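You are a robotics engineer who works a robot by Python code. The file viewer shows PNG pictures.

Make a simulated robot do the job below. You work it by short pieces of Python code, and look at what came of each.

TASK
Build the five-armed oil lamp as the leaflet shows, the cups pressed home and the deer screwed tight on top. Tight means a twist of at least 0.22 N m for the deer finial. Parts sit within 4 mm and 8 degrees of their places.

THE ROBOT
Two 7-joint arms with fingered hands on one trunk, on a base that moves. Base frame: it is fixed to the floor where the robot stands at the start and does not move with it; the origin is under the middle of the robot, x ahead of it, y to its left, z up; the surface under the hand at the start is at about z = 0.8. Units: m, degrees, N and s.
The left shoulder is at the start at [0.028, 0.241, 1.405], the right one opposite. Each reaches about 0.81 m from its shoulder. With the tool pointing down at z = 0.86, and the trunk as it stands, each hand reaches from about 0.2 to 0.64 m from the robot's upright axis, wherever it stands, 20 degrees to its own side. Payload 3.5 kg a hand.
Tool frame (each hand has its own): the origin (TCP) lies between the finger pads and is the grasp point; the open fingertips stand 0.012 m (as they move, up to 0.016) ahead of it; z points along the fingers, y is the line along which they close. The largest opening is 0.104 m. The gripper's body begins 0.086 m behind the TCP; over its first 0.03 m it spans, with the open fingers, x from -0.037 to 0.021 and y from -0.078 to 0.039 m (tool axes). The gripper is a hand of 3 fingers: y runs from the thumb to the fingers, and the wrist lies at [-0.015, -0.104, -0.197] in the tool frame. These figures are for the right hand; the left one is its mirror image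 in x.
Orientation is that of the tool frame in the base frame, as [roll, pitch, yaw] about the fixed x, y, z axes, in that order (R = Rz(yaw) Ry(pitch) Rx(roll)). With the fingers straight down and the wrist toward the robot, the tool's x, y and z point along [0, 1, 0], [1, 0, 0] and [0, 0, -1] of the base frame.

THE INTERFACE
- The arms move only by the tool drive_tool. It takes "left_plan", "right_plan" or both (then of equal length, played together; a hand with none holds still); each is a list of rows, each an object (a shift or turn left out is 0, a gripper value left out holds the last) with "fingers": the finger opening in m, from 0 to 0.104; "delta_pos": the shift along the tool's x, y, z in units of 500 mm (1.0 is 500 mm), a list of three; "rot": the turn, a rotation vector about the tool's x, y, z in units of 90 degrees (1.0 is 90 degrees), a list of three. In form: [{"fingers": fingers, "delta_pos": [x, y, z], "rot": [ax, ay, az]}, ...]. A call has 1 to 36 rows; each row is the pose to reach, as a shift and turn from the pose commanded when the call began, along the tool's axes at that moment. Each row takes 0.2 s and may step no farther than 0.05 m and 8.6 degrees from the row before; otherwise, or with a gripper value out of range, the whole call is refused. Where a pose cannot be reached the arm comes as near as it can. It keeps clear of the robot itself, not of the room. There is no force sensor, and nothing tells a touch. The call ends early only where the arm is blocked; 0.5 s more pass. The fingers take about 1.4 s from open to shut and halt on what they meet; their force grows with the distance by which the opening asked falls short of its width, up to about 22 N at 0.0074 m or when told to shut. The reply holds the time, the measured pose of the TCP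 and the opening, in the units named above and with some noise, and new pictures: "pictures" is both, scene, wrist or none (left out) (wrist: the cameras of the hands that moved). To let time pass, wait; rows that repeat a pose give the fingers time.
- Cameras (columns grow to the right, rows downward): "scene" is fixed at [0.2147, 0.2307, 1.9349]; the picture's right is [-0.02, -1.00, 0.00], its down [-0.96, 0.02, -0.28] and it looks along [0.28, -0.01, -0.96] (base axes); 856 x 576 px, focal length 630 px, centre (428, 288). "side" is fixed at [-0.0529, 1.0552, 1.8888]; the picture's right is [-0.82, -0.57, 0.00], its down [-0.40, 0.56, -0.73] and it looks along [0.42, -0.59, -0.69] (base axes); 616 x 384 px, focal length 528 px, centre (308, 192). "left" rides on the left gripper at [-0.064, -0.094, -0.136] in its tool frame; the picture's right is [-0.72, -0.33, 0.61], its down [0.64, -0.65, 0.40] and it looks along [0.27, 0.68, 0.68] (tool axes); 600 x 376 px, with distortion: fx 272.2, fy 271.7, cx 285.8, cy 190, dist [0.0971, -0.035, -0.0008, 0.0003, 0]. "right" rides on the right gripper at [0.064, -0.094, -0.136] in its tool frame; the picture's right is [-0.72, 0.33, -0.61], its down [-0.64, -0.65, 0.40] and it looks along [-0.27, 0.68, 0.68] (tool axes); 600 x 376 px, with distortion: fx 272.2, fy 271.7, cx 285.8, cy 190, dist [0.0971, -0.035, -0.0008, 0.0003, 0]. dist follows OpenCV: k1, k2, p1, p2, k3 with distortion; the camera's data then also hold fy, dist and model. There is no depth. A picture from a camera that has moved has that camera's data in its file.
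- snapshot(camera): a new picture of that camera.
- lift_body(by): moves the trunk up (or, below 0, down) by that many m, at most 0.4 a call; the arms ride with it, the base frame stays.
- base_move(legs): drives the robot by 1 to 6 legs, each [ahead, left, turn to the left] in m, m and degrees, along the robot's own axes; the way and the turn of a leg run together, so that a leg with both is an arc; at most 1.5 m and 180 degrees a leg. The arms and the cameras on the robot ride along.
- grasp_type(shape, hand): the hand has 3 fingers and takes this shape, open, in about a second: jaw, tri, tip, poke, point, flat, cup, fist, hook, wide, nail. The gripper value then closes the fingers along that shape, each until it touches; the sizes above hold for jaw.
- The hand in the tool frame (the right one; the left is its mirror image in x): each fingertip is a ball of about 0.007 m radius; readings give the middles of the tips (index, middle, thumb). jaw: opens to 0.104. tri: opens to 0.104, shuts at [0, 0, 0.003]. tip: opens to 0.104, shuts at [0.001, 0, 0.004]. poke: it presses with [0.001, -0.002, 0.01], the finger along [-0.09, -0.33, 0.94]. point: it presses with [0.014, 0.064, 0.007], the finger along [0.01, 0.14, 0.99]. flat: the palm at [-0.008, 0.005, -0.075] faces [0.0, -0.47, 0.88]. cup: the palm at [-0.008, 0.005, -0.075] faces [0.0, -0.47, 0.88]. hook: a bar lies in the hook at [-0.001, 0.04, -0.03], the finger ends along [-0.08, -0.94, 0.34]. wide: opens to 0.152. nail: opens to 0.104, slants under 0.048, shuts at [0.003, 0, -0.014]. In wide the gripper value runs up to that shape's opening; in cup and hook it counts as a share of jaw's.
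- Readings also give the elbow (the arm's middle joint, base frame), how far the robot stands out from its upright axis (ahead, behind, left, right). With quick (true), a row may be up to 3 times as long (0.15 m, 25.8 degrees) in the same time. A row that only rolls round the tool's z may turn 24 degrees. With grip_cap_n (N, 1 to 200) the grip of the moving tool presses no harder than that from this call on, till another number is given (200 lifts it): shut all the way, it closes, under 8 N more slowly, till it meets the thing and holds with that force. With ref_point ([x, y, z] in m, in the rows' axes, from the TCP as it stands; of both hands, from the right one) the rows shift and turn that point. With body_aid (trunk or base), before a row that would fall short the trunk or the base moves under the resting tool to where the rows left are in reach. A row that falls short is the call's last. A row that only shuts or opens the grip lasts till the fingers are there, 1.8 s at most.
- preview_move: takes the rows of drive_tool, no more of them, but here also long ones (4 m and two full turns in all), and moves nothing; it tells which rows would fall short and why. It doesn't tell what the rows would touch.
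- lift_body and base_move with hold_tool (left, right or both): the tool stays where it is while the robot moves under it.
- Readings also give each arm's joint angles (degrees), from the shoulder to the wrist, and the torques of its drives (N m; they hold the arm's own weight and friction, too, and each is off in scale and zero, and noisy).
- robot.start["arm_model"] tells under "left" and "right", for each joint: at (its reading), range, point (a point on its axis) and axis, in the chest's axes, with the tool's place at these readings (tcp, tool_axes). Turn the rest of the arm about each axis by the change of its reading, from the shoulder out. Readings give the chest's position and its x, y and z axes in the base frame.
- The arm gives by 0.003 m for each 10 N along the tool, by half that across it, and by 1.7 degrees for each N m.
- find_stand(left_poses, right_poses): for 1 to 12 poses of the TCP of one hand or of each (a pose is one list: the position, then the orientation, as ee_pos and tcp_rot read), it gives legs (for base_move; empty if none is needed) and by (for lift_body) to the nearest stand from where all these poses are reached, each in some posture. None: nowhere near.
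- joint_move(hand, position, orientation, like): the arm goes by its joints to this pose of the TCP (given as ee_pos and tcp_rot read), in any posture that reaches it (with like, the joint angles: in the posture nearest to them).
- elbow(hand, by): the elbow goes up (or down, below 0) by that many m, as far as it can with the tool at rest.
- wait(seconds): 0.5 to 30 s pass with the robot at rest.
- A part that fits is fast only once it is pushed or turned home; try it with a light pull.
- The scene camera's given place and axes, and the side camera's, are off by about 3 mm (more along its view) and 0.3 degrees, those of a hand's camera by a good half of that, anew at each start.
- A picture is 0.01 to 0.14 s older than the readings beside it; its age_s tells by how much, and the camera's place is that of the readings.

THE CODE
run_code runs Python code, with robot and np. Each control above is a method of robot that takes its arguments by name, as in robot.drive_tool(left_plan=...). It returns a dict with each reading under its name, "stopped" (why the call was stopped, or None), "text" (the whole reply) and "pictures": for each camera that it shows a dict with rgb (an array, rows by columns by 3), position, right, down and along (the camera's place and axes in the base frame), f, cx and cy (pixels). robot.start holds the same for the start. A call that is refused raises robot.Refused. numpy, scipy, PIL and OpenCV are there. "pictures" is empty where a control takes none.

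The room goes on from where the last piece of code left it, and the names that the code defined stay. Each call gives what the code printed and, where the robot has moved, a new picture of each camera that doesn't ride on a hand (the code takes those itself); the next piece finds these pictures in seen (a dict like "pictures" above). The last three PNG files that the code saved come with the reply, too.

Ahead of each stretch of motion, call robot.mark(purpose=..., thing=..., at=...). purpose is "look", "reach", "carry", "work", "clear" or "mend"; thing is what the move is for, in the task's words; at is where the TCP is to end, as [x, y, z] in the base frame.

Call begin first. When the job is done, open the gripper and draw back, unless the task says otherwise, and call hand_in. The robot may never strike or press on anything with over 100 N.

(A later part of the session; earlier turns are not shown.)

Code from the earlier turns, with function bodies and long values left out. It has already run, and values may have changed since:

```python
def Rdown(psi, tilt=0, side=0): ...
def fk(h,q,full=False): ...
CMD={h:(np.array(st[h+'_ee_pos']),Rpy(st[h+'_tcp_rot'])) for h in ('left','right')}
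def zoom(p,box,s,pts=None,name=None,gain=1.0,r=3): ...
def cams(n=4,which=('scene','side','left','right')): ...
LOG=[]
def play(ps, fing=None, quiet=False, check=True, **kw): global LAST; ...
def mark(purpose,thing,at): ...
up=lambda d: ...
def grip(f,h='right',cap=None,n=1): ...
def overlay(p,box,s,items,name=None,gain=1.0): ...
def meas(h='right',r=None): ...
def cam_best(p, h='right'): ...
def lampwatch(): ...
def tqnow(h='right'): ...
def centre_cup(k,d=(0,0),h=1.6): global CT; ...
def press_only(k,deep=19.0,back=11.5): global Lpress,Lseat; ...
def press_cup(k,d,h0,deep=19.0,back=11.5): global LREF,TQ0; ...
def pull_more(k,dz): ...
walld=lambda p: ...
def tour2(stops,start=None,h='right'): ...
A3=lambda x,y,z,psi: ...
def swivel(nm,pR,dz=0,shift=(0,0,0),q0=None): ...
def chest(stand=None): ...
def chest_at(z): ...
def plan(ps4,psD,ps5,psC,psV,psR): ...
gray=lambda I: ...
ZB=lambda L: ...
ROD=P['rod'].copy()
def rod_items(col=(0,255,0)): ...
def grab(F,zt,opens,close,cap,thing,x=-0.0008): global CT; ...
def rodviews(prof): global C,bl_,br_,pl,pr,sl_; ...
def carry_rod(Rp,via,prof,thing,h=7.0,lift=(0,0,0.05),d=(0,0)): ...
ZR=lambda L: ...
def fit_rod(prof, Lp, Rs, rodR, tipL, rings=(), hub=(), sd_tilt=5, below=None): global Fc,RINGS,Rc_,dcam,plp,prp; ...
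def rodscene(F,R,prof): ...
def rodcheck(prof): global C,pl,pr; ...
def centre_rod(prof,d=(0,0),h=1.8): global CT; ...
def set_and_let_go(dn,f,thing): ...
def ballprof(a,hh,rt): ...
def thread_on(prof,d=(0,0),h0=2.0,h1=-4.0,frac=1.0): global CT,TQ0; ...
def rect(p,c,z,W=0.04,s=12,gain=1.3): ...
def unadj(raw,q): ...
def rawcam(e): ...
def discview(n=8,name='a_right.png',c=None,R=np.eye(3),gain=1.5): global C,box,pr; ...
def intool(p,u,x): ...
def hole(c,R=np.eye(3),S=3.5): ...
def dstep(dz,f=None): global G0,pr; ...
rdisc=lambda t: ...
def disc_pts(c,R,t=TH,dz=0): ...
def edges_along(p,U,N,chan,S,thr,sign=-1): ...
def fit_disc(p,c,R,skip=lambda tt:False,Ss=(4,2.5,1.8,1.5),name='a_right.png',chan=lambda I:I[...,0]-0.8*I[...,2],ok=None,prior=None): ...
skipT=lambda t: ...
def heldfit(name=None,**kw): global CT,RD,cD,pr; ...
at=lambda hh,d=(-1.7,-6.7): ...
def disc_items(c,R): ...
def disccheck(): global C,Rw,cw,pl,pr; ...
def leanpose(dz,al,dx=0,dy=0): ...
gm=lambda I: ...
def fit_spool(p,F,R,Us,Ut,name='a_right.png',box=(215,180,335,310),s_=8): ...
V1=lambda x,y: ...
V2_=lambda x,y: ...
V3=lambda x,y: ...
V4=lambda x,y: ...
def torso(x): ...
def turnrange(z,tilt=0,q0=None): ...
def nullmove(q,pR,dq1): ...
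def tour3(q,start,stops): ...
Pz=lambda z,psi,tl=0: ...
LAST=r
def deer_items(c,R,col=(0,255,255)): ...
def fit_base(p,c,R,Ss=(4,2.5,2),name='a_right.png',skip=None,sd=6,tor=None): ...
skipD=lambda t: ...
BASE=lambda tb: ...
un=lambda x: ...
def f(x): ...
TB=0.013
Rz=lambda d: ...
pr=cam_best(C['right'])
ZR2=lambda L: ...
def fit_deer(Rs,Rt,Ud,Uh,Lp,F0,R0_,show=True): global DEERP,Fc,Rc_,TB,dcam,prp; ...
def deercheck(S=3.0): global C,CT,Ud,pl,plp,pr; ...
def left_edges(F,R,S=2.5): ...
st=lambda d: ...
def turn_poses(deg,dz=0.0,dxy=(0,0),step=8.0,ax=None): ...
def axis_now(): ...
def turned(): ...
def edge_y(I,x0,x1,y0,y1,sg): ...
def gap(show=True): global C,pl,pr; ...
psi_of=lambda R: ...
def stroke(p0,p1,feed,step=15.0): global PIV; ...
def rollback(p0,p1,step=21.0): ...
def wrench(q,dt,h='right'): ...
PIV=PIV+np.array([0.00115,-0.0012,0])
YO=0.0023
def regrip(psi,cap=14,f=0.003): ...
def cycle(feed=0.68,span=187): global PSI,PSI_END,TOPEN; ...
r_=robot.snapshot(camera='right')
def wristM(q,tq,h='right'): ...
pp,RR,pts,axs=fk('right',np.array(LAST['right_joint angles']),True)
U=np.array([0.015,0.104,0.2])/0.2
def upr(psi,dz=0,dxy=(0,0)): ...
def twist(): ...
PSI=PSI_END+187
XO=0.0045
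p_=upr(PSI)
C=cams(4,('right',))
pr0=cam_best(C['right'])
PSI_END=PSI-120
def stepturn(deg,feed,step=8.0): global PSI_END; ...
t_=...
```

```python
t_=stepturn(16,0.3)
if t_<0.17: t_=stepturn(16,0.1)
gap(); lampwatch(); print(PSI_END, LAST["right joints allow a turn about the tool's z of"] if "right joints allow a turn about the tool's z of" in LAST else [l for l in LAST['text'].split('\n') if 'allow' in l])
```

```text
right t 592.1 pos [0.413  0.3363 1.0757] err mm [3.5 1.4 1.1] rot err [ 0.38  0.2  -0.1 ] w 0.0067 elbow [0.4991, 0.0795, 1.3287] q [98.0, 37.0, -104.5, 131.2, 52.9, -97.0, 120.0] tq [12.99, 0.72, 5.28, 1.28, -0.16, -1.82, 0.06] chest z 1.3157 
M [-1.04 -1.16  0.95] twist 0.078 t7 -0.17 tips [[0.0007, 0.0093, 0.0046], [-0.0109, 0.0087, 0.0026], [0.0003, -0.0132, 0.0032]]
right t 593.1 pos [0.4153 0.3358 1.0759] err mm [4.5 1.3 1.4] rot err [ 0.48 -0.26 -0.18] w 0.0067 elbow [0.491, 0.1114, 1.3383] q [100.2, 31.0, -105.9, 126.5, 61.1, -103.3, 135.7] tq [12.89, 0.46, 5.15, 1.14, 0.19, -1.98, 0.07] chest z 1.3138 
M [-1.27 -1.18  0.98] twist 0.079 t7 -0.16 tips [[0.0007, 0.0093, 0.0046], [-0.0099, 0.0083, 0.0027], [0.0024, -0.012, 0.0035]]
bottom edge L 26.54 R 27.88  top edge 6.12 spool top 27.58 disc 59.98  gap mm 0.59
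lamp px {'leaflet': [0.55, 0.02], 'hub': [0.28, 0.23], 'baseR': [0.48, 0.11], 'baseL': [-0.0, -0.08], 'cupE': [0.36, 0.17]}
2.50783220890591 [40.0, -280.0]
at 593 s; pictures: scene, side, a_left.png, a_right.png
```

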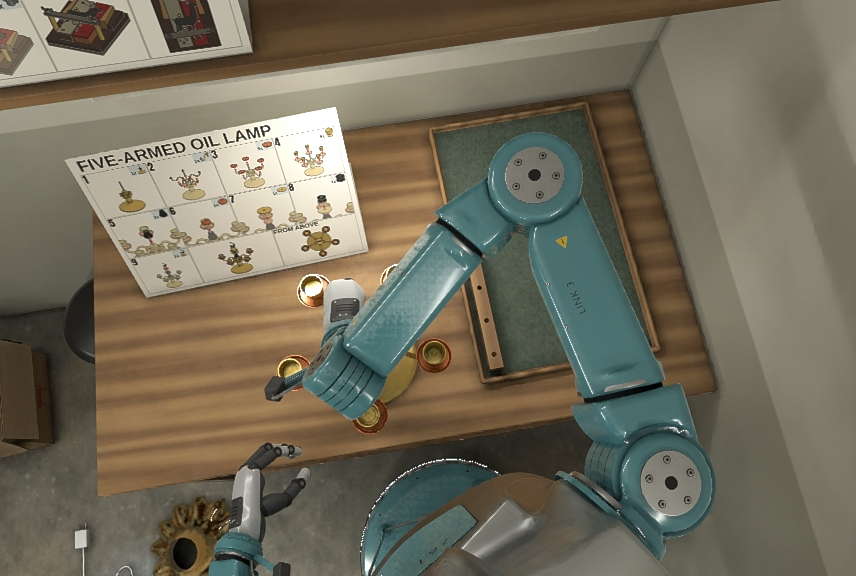

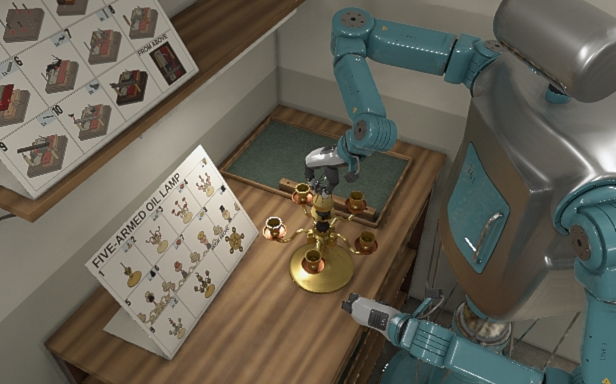

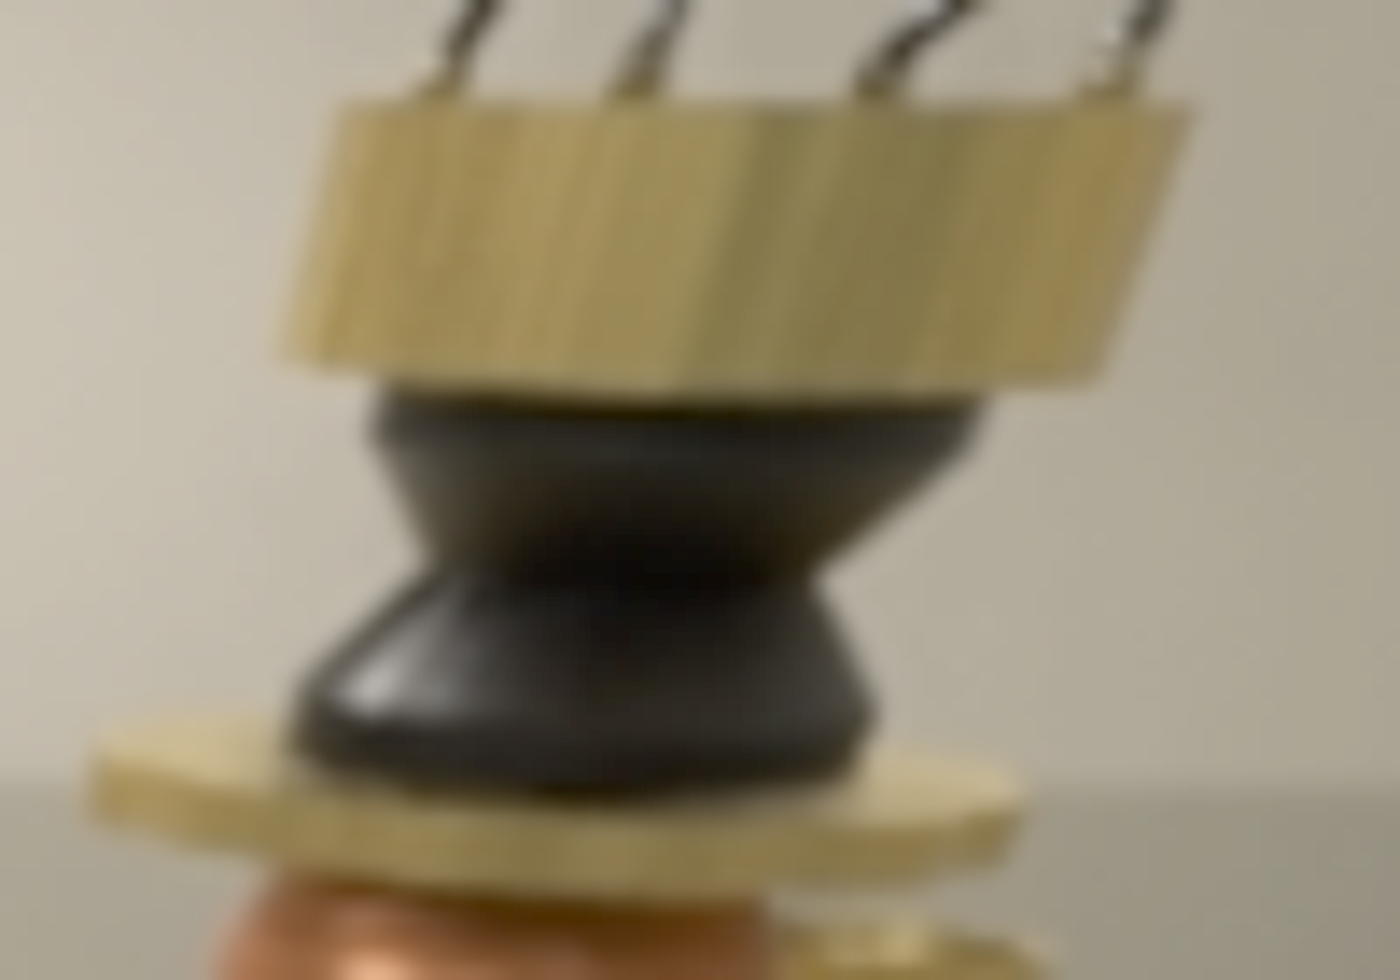

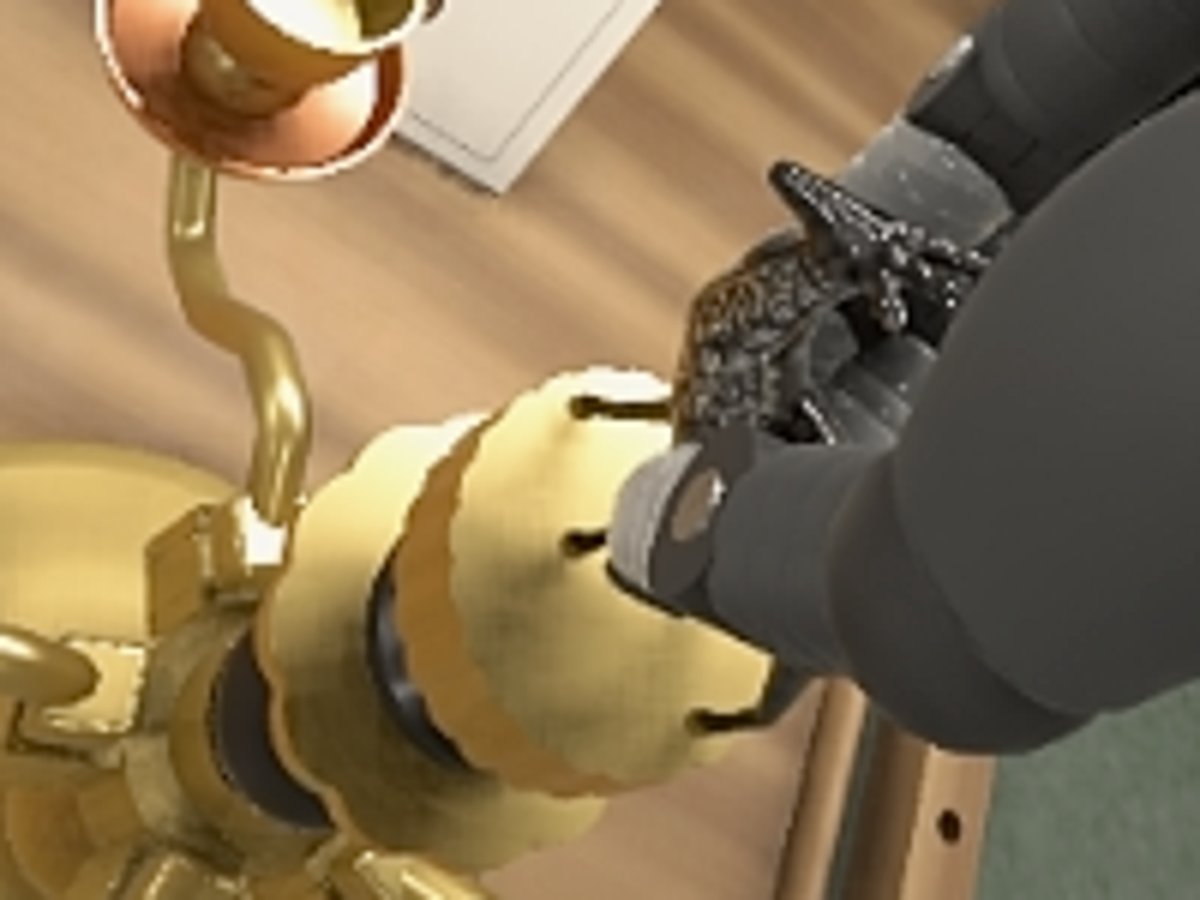

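```python
XO=0.0060
t_=stepturn(16,0.5,7.0)
if t_<0.17: t_=stepturn(14,0.1,7.0)
gap(); lampwatch(); print(PSI_END)
```

```text
right t 594.3 pos [0.4158 0.3345 1.0751] err mm [ 3.4 -0.7  1.2] rot err [ 0.22 -0.15 -0.32] w 0.0067 elbow [0.4748, 0.1385, 1.3643] q [104.9, 24.6, -111.6, 119.3, 72.8, -102.5, 150.4] tq [13.07, 0.93, 4.7, 0.36, -0.13, -1.81, 0.14] chest z 1.3196 
M [-1.62 -0.56  0.6 ] twist -0.006 t7 -0.07 tips [[0.0078, 0.0089, 0.0043], [-0.0101, 0.0087, 0.0032], [0.0, -0.013, 0.0022]]
right t 595.2 pos [0.4169 0.3337 1.0753] err mm [ 3.3 -0.4  1.4] rot err [ 0.26 -0.1  -0.36] w 0.0059 elbow [0.467, 0.1544, 1.3771] q [108.5, 20.4, -114.7, 113.3, 83.4, -101.6, 160.8] tq [14.35, 1.01, 4.34, -0.07, 0.33, -2.47, 0.17] chest z 1.3159 
M [-2.21 -0.83  0.84] twist 0.050 t7 -0.03 tips [[0.0121, 0.004, 0.0034], [-0.0092, 0.0096, 0.0028], [-0.002, -0.0117, 0.0025]]
bottom edge L 26.76 R 27.90  top edge 6.48 spool top 27.60 disc 60.00  gap mm 0.52
lamp px {'leaflet': [0.67, 0.12], 'hub': [0.21, 0.0], 'baseR': [0.28, 0.03], 'baseL': [-0.06, -0.28], 'cupE': [0.36, 0.05]}
-27.49216779109409
at 595 s; pictures: scene, side, a_left.png, a_right.png
```

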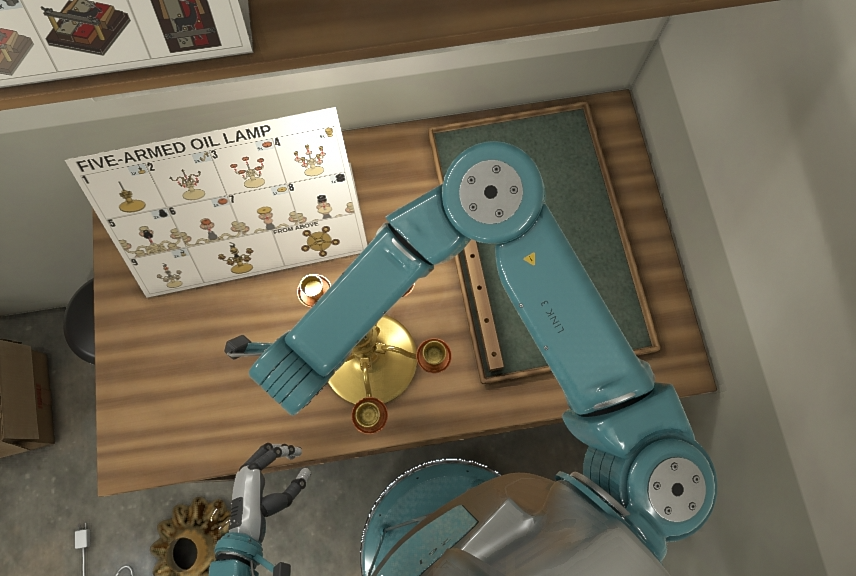

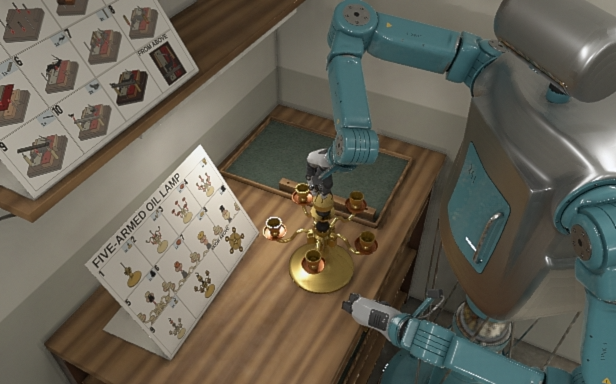

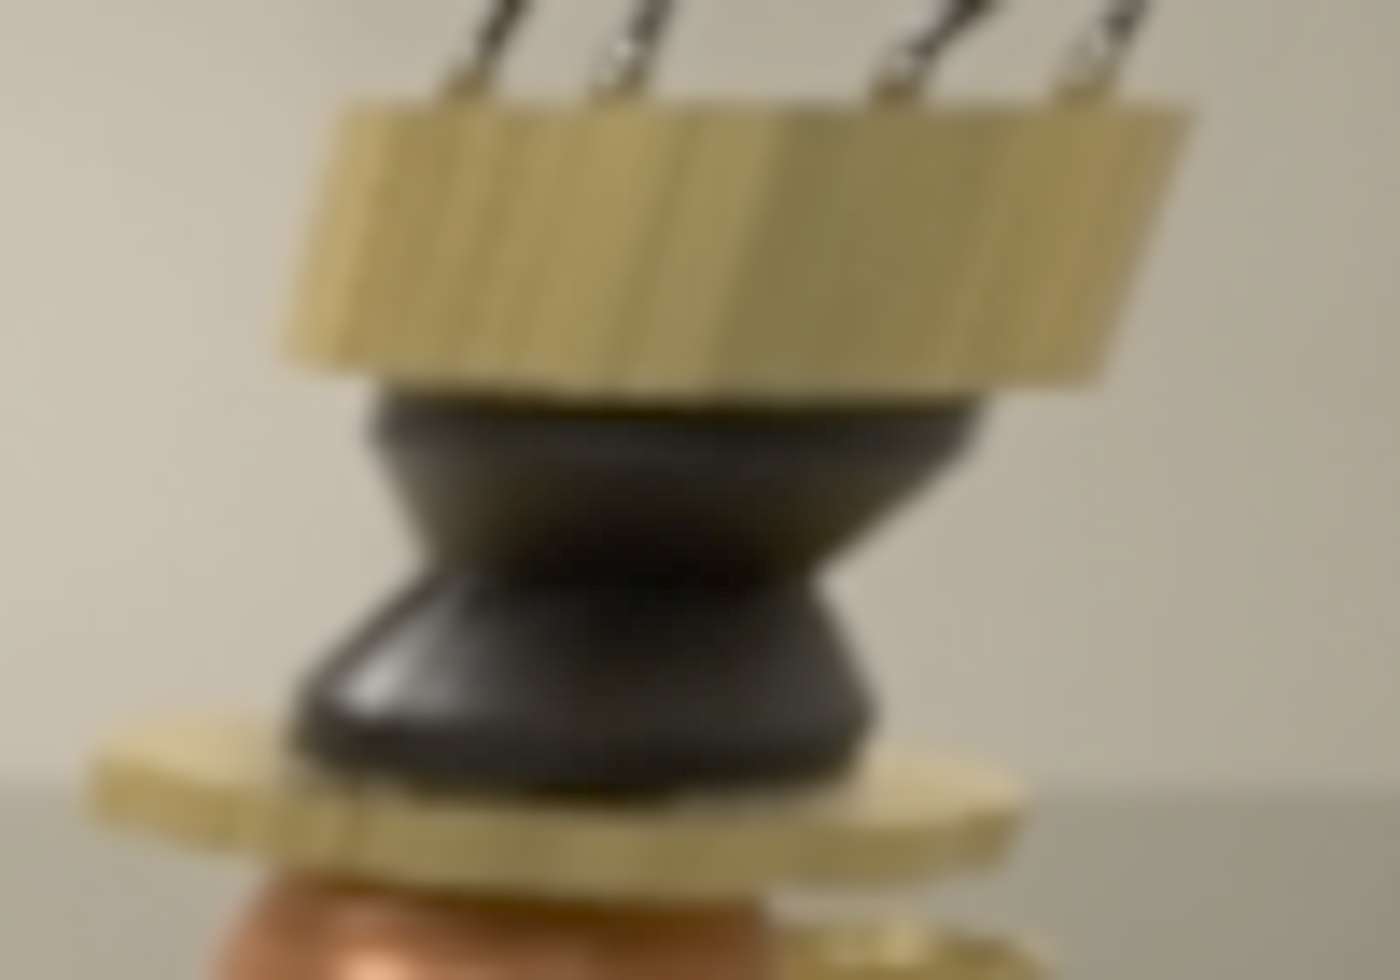

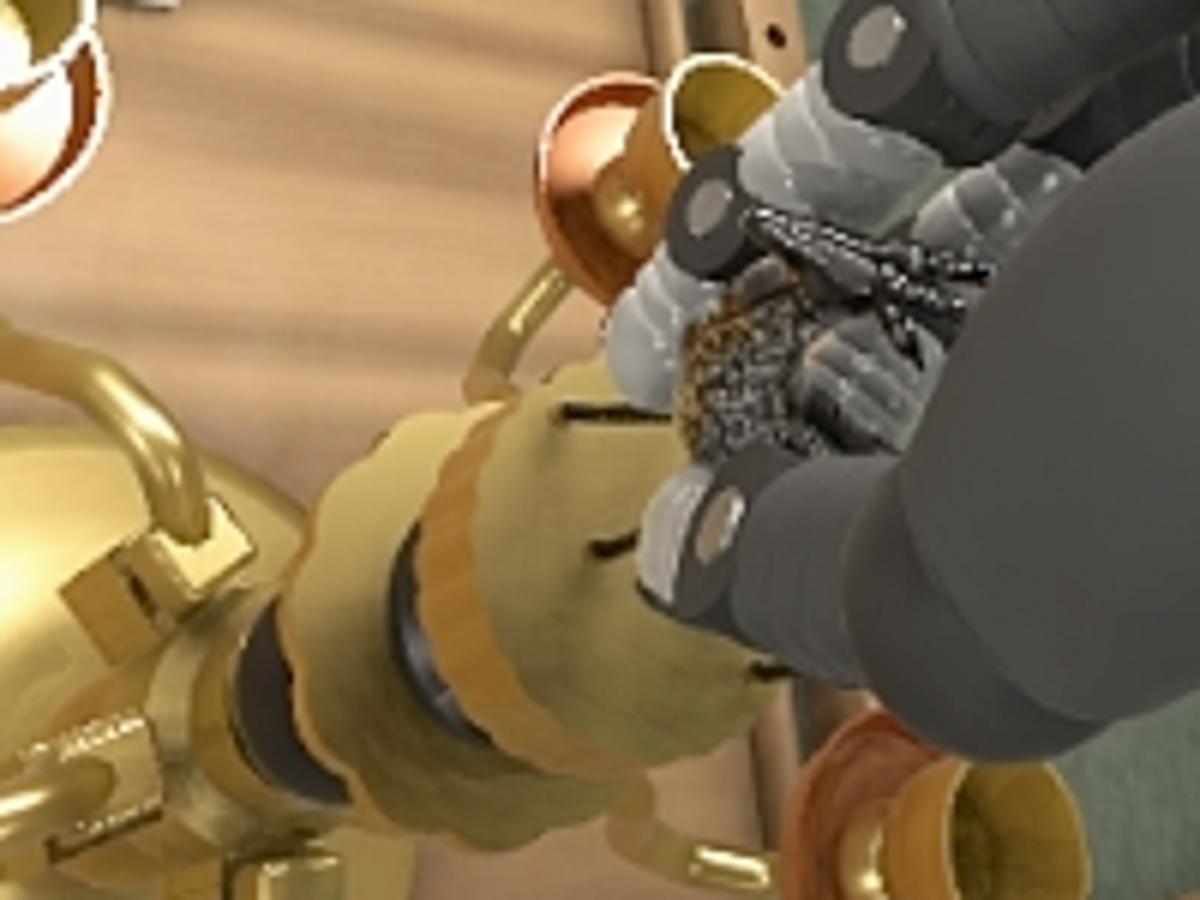

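```python
mark('clear','deer finial',CMD['right'][0]); play({'right':[CMD['right']]},{'right':[0.076]},check=False); twist()
gap(); lampwatch(); pm,Rm=meas('right'); print(pm, Rm.T@(ROD-pm))
c_=np.array([pm[0],pm[1],1.0288+TB])-Rm[:,0]*XO-Rm[:,1]*YO
overlay(pr,(170,180,330,310),8,deer_items(c_,Rz(PSI_END+90+10)),name='a_right.png',gain=1.2)
```

```text
right t 597.6 pos [0.4175 0.332  1.0758] err mm [ 4.  -2.2  1.9] rot err [ 0.12  0.06 -0.21] w 0.0738 elbow [0.4661, 0.1551, 1.3798] q [108.4, 20.7, -114.8, 113.4, 83.3, -101.7, 160.3] tq [11.98, 0.59, 4.35, -0.45, -0.15, -0.51, 0.17] chest z 1.3146 
M [-0.52  0.05  0.17] twist -0.029 t7 -0.03 tips [[0.0064, 0.0451, 0.0035], [-0.0118, 0.0455, 0.0037], [-0.0006, -0.0464, 0.003]]
bottom edge L 26.92 R 27.94  top edge 7.92 spool top 27.90 disc 60.62  gap mm 0.67
lamp px {'leaflet': [0.21, 0.25], 'hub': [-0.29, -0.12], 'baseR': [-0.16, -0.42], 'baseL': [-0.12, -0.35], 'cupE': [-0.08, -0.06]}
[0.4175 0.332  1.0758] [-0.0057 -0.001   0.0381]
at 598 s; pictures: scene, side, a_left.png, a_right.png
```

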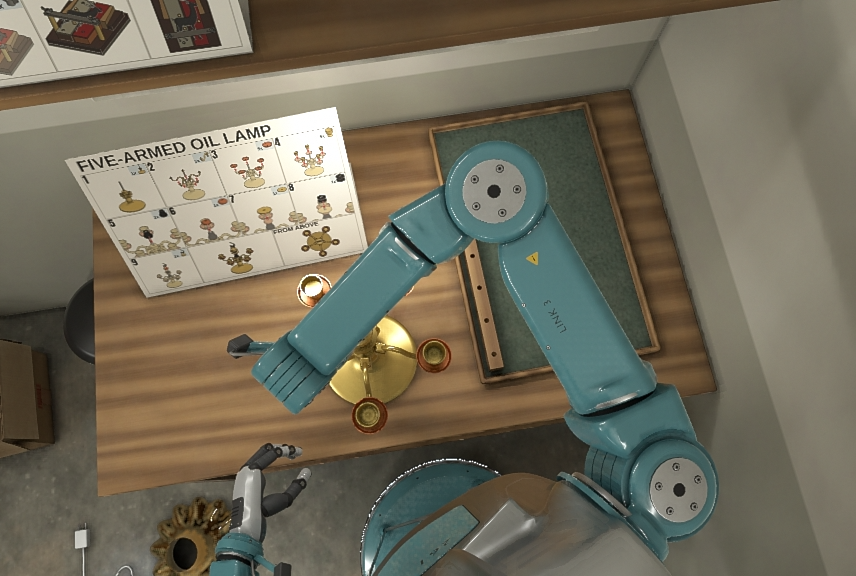

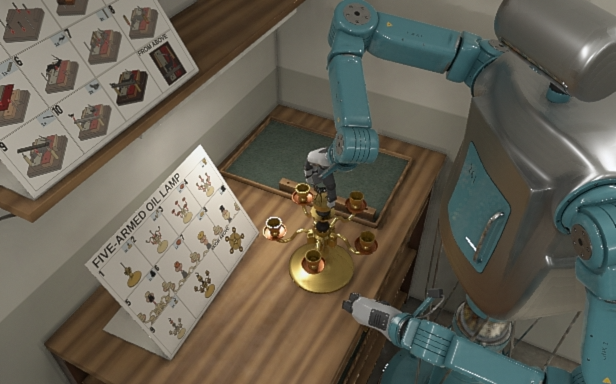

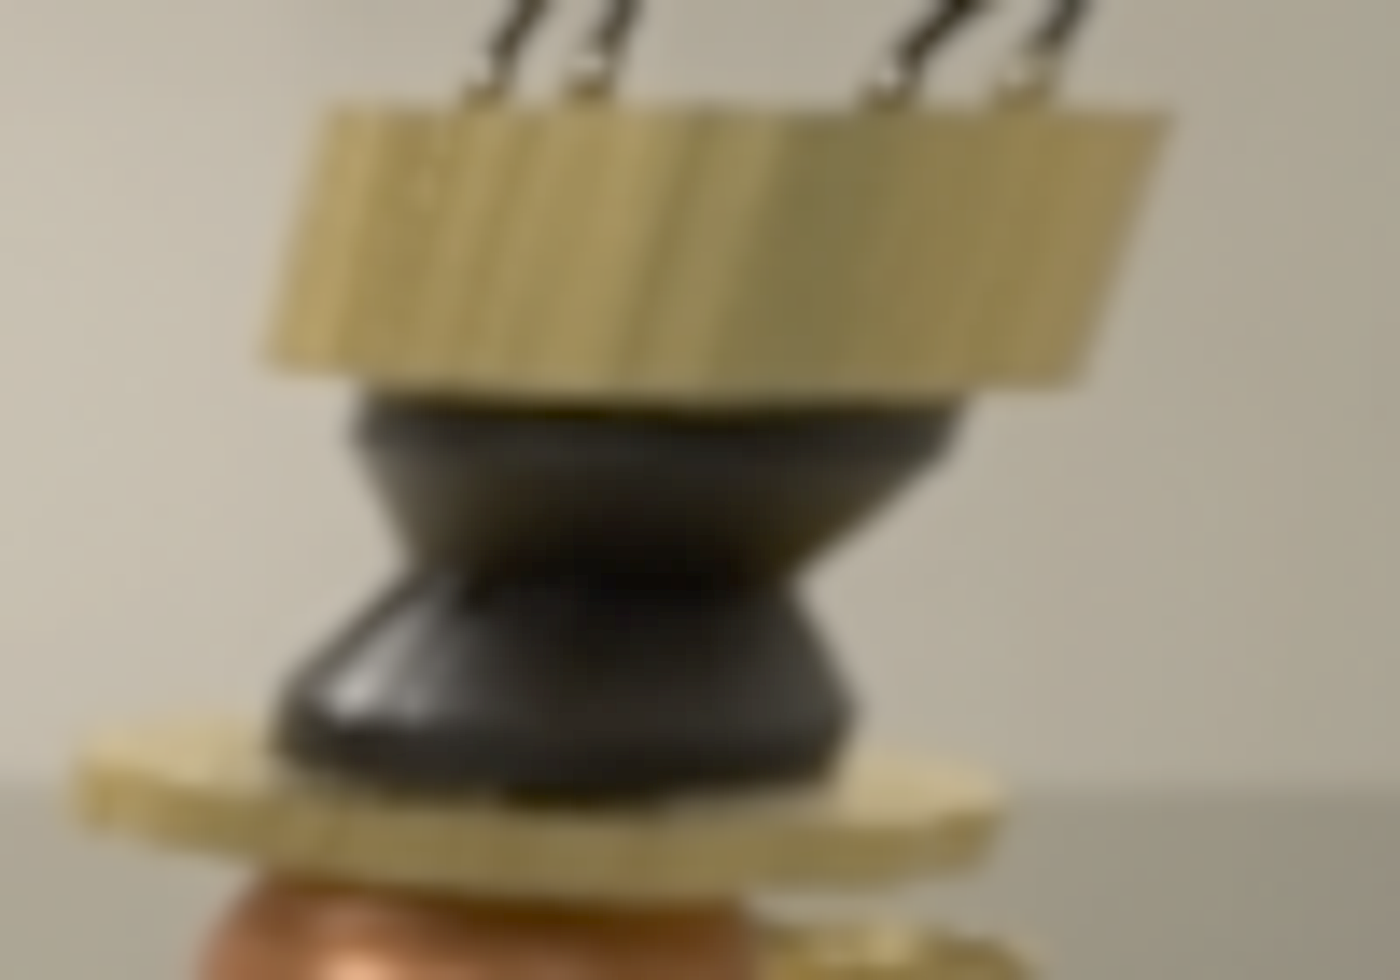

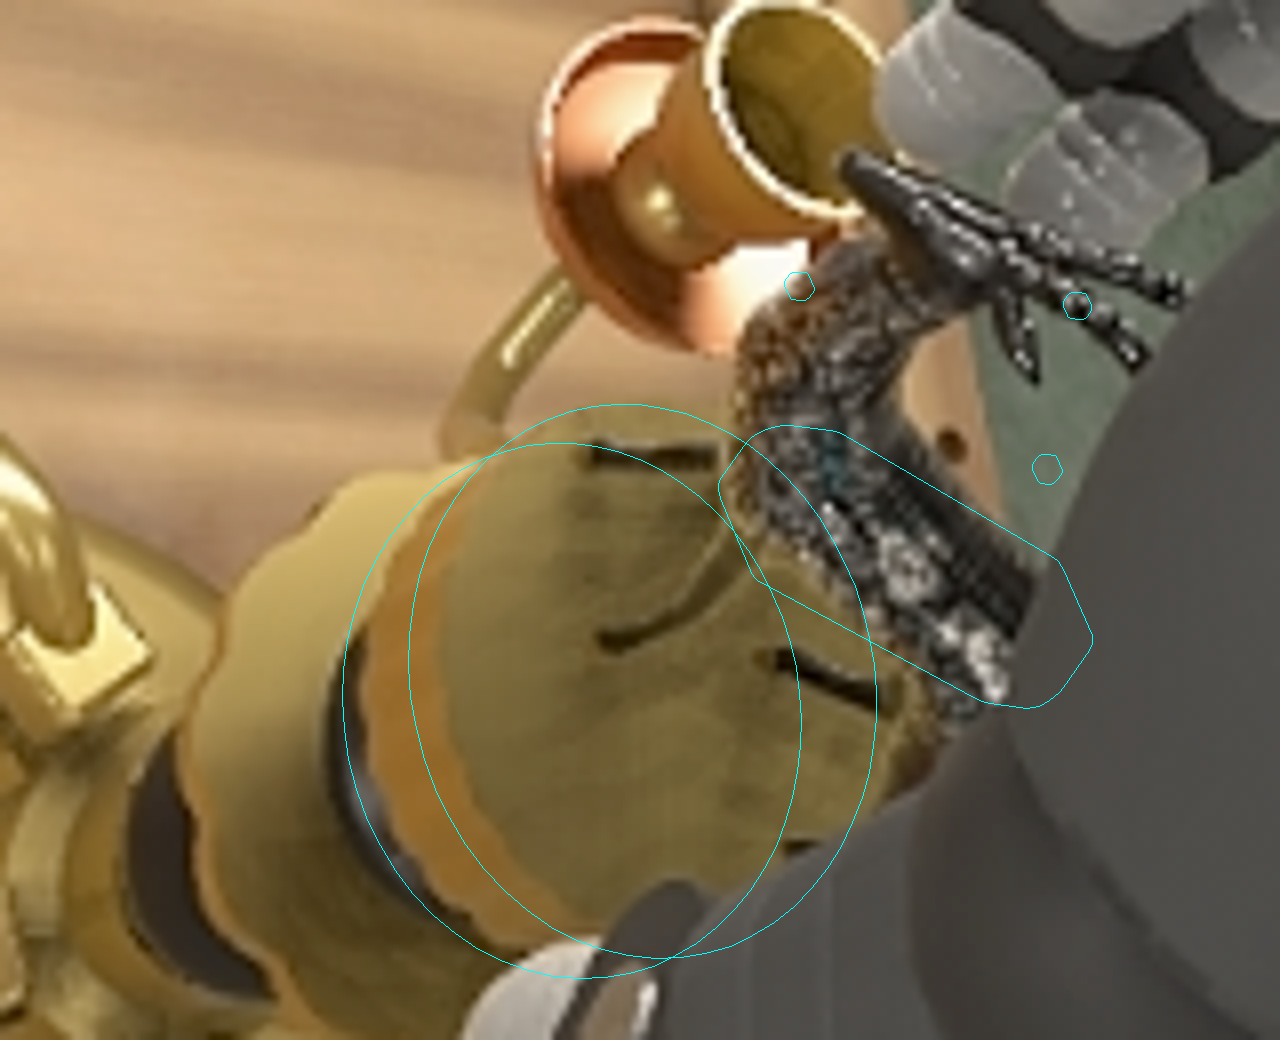

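```python
PSI=PSI_END+177
n=9; ps=[]
X0=XO
for t in np.arange(1,n+1)/n:
    XO=X0+(0.002-X0)*t; ps.append(upr(PSI_END+177*t,3.0*t))
PIV=PIV+up(0.003)
mark('reach','deer finial',ps[-1][0]); play({'right':ps}); twist()
C=cams(4,('right',)); pr=cam_best(C['right']); pm,Rm=meas('right')
c_=np.array([pm[0],pm[1],1.0288+TB])-Rm[:,0]*XO-Rm[:,1]*YO
overlay(pr,(170,180,330,310),8,deer_items(c_,Rz(PSI-90)),name='a_right.png',gain=1.2);
```

```text
Traceback (most recent call last):
  File "code380", line 7, in <module>
    mark('reach','deer finial',ps[-1][0]); play({'right':ps}); twist()
                                           ~~~~^^^^^^^^^^^^^^
  File "code18", line 25, in play
    r=robot.drive_tool(**plan,**kw); LAST=r
Refused: row 1 steps farther than a row can; nothing moved
at 598 s; pictures: scene, side
```

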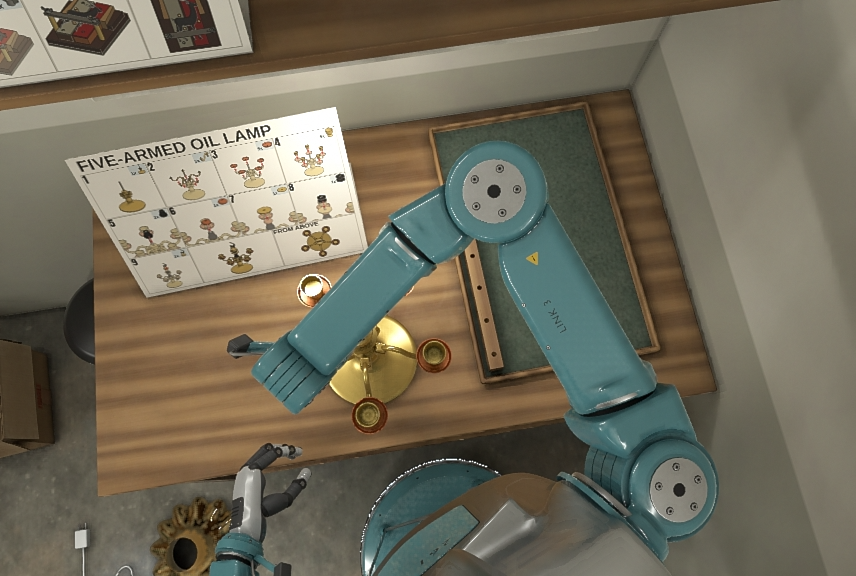

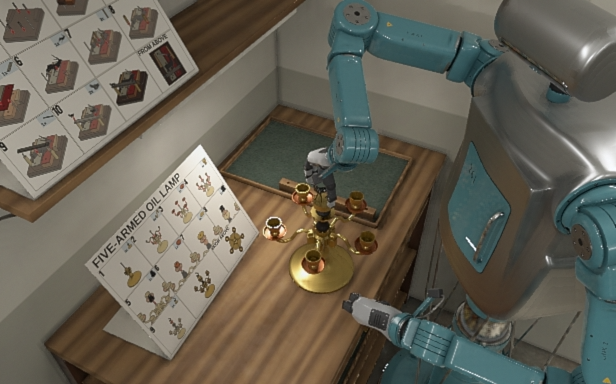

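```python
ps=[upr(PSI_END+8)]+[upr(PSI_END+8+169*t) for t in np.arange(1,10)/9]
mark('reach','deer finial',ps[-1][0]); play({'right':ps}); twist()
C=cams(4,('right',)); pr=cam_best(C['right']); pm,Rm=meas('right')
c_=np.array([pm[0],pm[1],1.0288+TB])-Rm[:,0]*XO-Rm[:,1]*YO
overlay(pr,(170,180,330,310),8,deer_items(c_,Rz(PSI-90)),name='a_right.png',gain=1.2);
```

```text
right t 600.3 pos [0.409  0.326  1.0773] err mm [ 3.3 -3.3  0.4] rot err [0.08 0.4  0.09] w 0.0738 elbow [0.5053, 0.0145, 1.3307] q [99.8, 49.5, -106.5, 102.6, 126.8, -59.3, -67.6] tq [12.07, -0.21, 5.08, 0.38, 0.51, 0.29, 0.21] chest z 1.3167 
M [-0.54  0.05  0.22] twist 0.019 t7 0.02 tips [[0.0064, 0.0451, 0.0035], [-0.0118, 0.0455, 0.0037], [-0.0006, -0.0464, 0.003]]
at 600 s; pictures: scene, side, a_right.png
```

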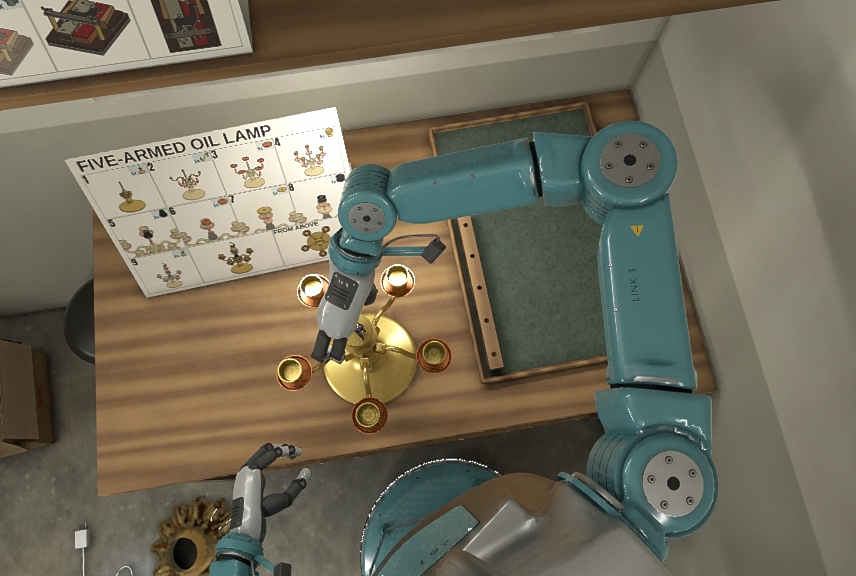

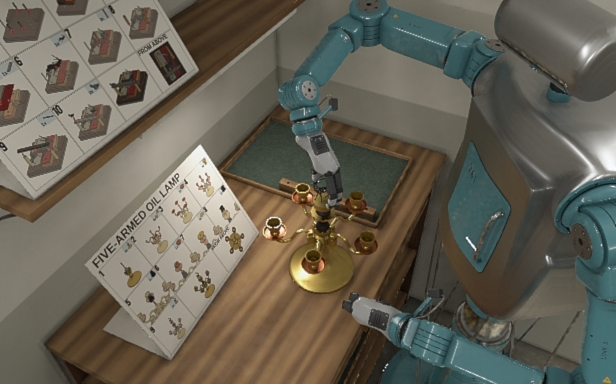

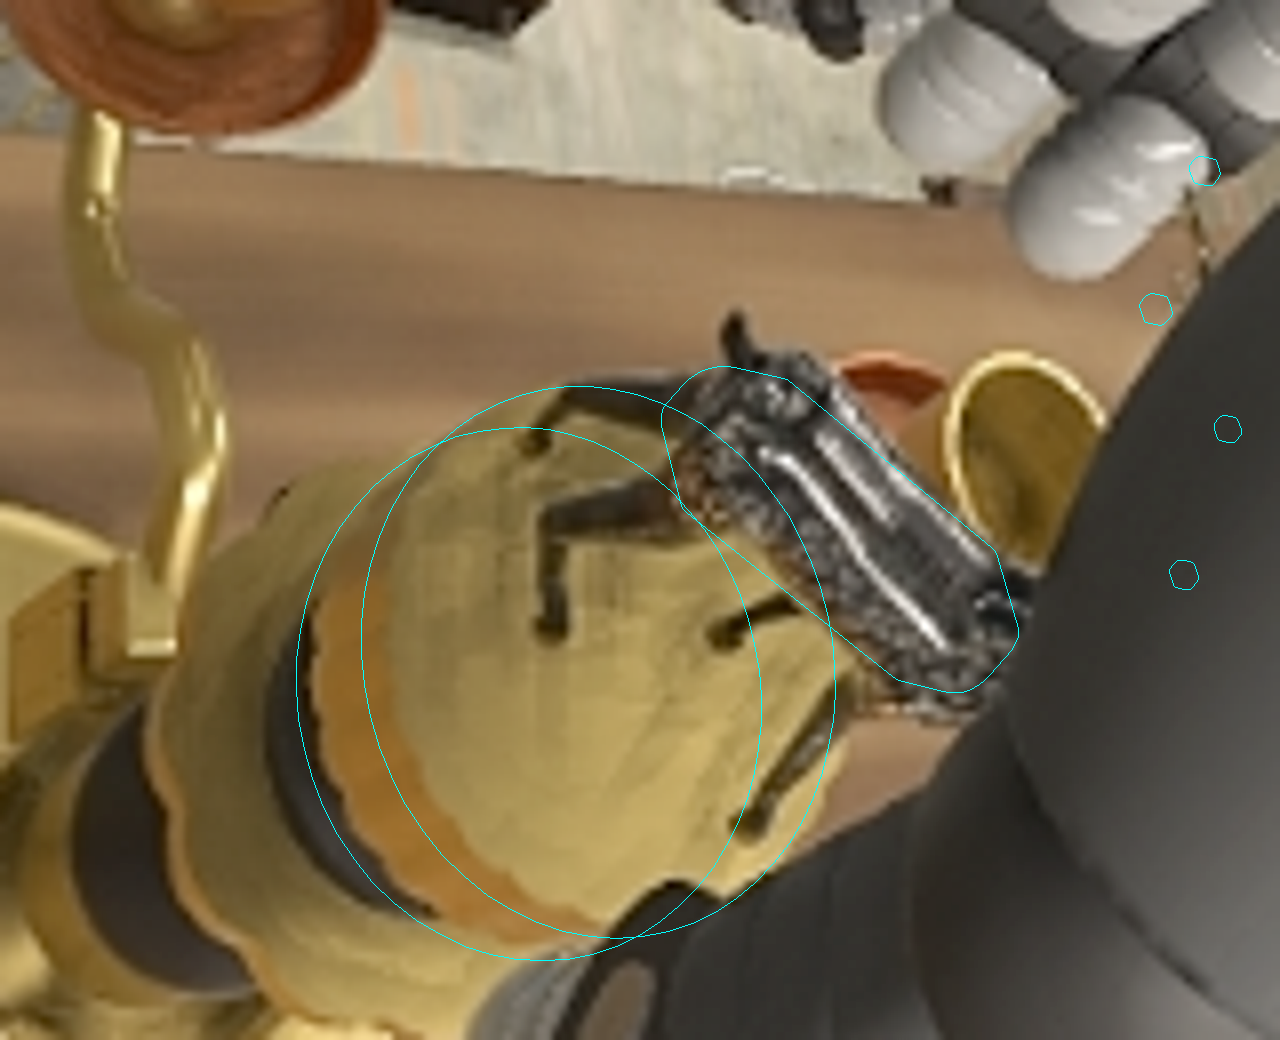

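```python
mark('reach','deer finial',CMD['right'][0]); grip(0.003,cap=18); twist()
PSI_END=PSI
for i in range(3):
    t_=stepturn(24,0.5)
    tp=np.array(LAST['right_fingertips'])
    if t_>0.16 or tp[1,1]-tp[0,1]>0.005: break
gap(); lampwatch(); print(PSI_END)
```

```text
right t 603.9 pos [0.4095 0.3252 1.0768] err mm [ 3.8 -4.2 -0.1] rot err [ 0.12  0.18 -0.14] w 0.01 elbow [0.506, 0.0118, 1.3301] q [99.9, 49.6, -106.7, 102.9, 126.5, -58.9, -67.3] tq [12.64, 0.27, 5.84, 0.17, 0.56, -0.02, 0.18] chest z 1.3167 
tips [[0.0071, 0.0102, 0.0047], [-0.011, 0.0095, 0.0035], [0.0016, -0.0148, 0.0021]]
M [-0.5   0.29  0.01] twist -0.070 t7 -0.02 tips [[0.0071, 0.0102, 0.0047], [-0.011, 0.0095, 0.0035], [0.0016, -0.0148, 0.0021]]
right t 605.0 pos [0.4079 0.3256 1.0767] err mm [ 2.1 -5.1  0.3] rot err [-0.2   0.12  0.05] w 0.0094 elbow [0.501, -0.0165, 1.3484] q [107.3, 54.8, -115.2, 114.0, 114.6, -42.5, -37.9] tq [12.3, 0.29, 5.79, -0.79, 0.11, 0.47, 0.16] chest z 1.314 
M [-0.36 -0.14  0.31] twist 0.016 t7 -0.04 tips [[0.0073, 0.0076, 0.0039], [-0.0113, 0.0105, 0.0043], [-0.002, -0.0136, 0.002]]
right t 606.2 pos [0.4094 0.329  1.0765] err mm [ 3.1 -2.7  0.7] rot err [ 0.38  0.21 -0.1 ] w 0.0084 elbow [0.4947, -0.0336, 1.359] q [112.1, 57.0, -121.4, 124.2, 83.9, -34.5, 9.7] tq [11.59, -0.51, 5.48, -0.52, -0.04, 0.56, 0.23] chest z 1.3148 
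M [-0.62 -0.11  0.37] twist 0.076 t7 0.04 tips [[0.0073, 0.0076, 0.0039], [-0.0113, 0.0105, 0.0043], [-0.0014, -0.015, 0.0023]]
right t 607.4 pos [0.41   0.3302 1.0748] err mm [ 2.7 -2.4 -0.6] rot err [ 0.11 -0.08  0.22] w 0.0097 elbow [0.4979, -0.0255, 1.3524] q [108.4, 56.2, -117.1, 131.9, 55.5, -47.8, 55.2] tq [10.9, -1.36, 6.18, 0.06, -0.43, 0.29, 0.31] chest z 1.3151 
M [-0.87 -0.02  0.4 ] twist 0.136 t7 0.14 tips [[0.0046, 0.0082, 0.0032], [-0.0112, 0.0113, 0.0044], [-0.0013, -0.0151, 0.0018]]
bottom edge L 27.16 R 28.38  top edge 8.08 spool top 28.30 disc 60.78  gap mm 0.71
lamp px {'leaflet': [0.28, 0.25], 'hub': [-0.27, -0.0], 'baseR': [-0.23, -0.28], 'baseL': [-0.19, -0.33], 'cupE': [-0.04, 0.03]}
77.50783220890591
at 607 s; pictures: scene, side, a_left.png, a_right.png
```

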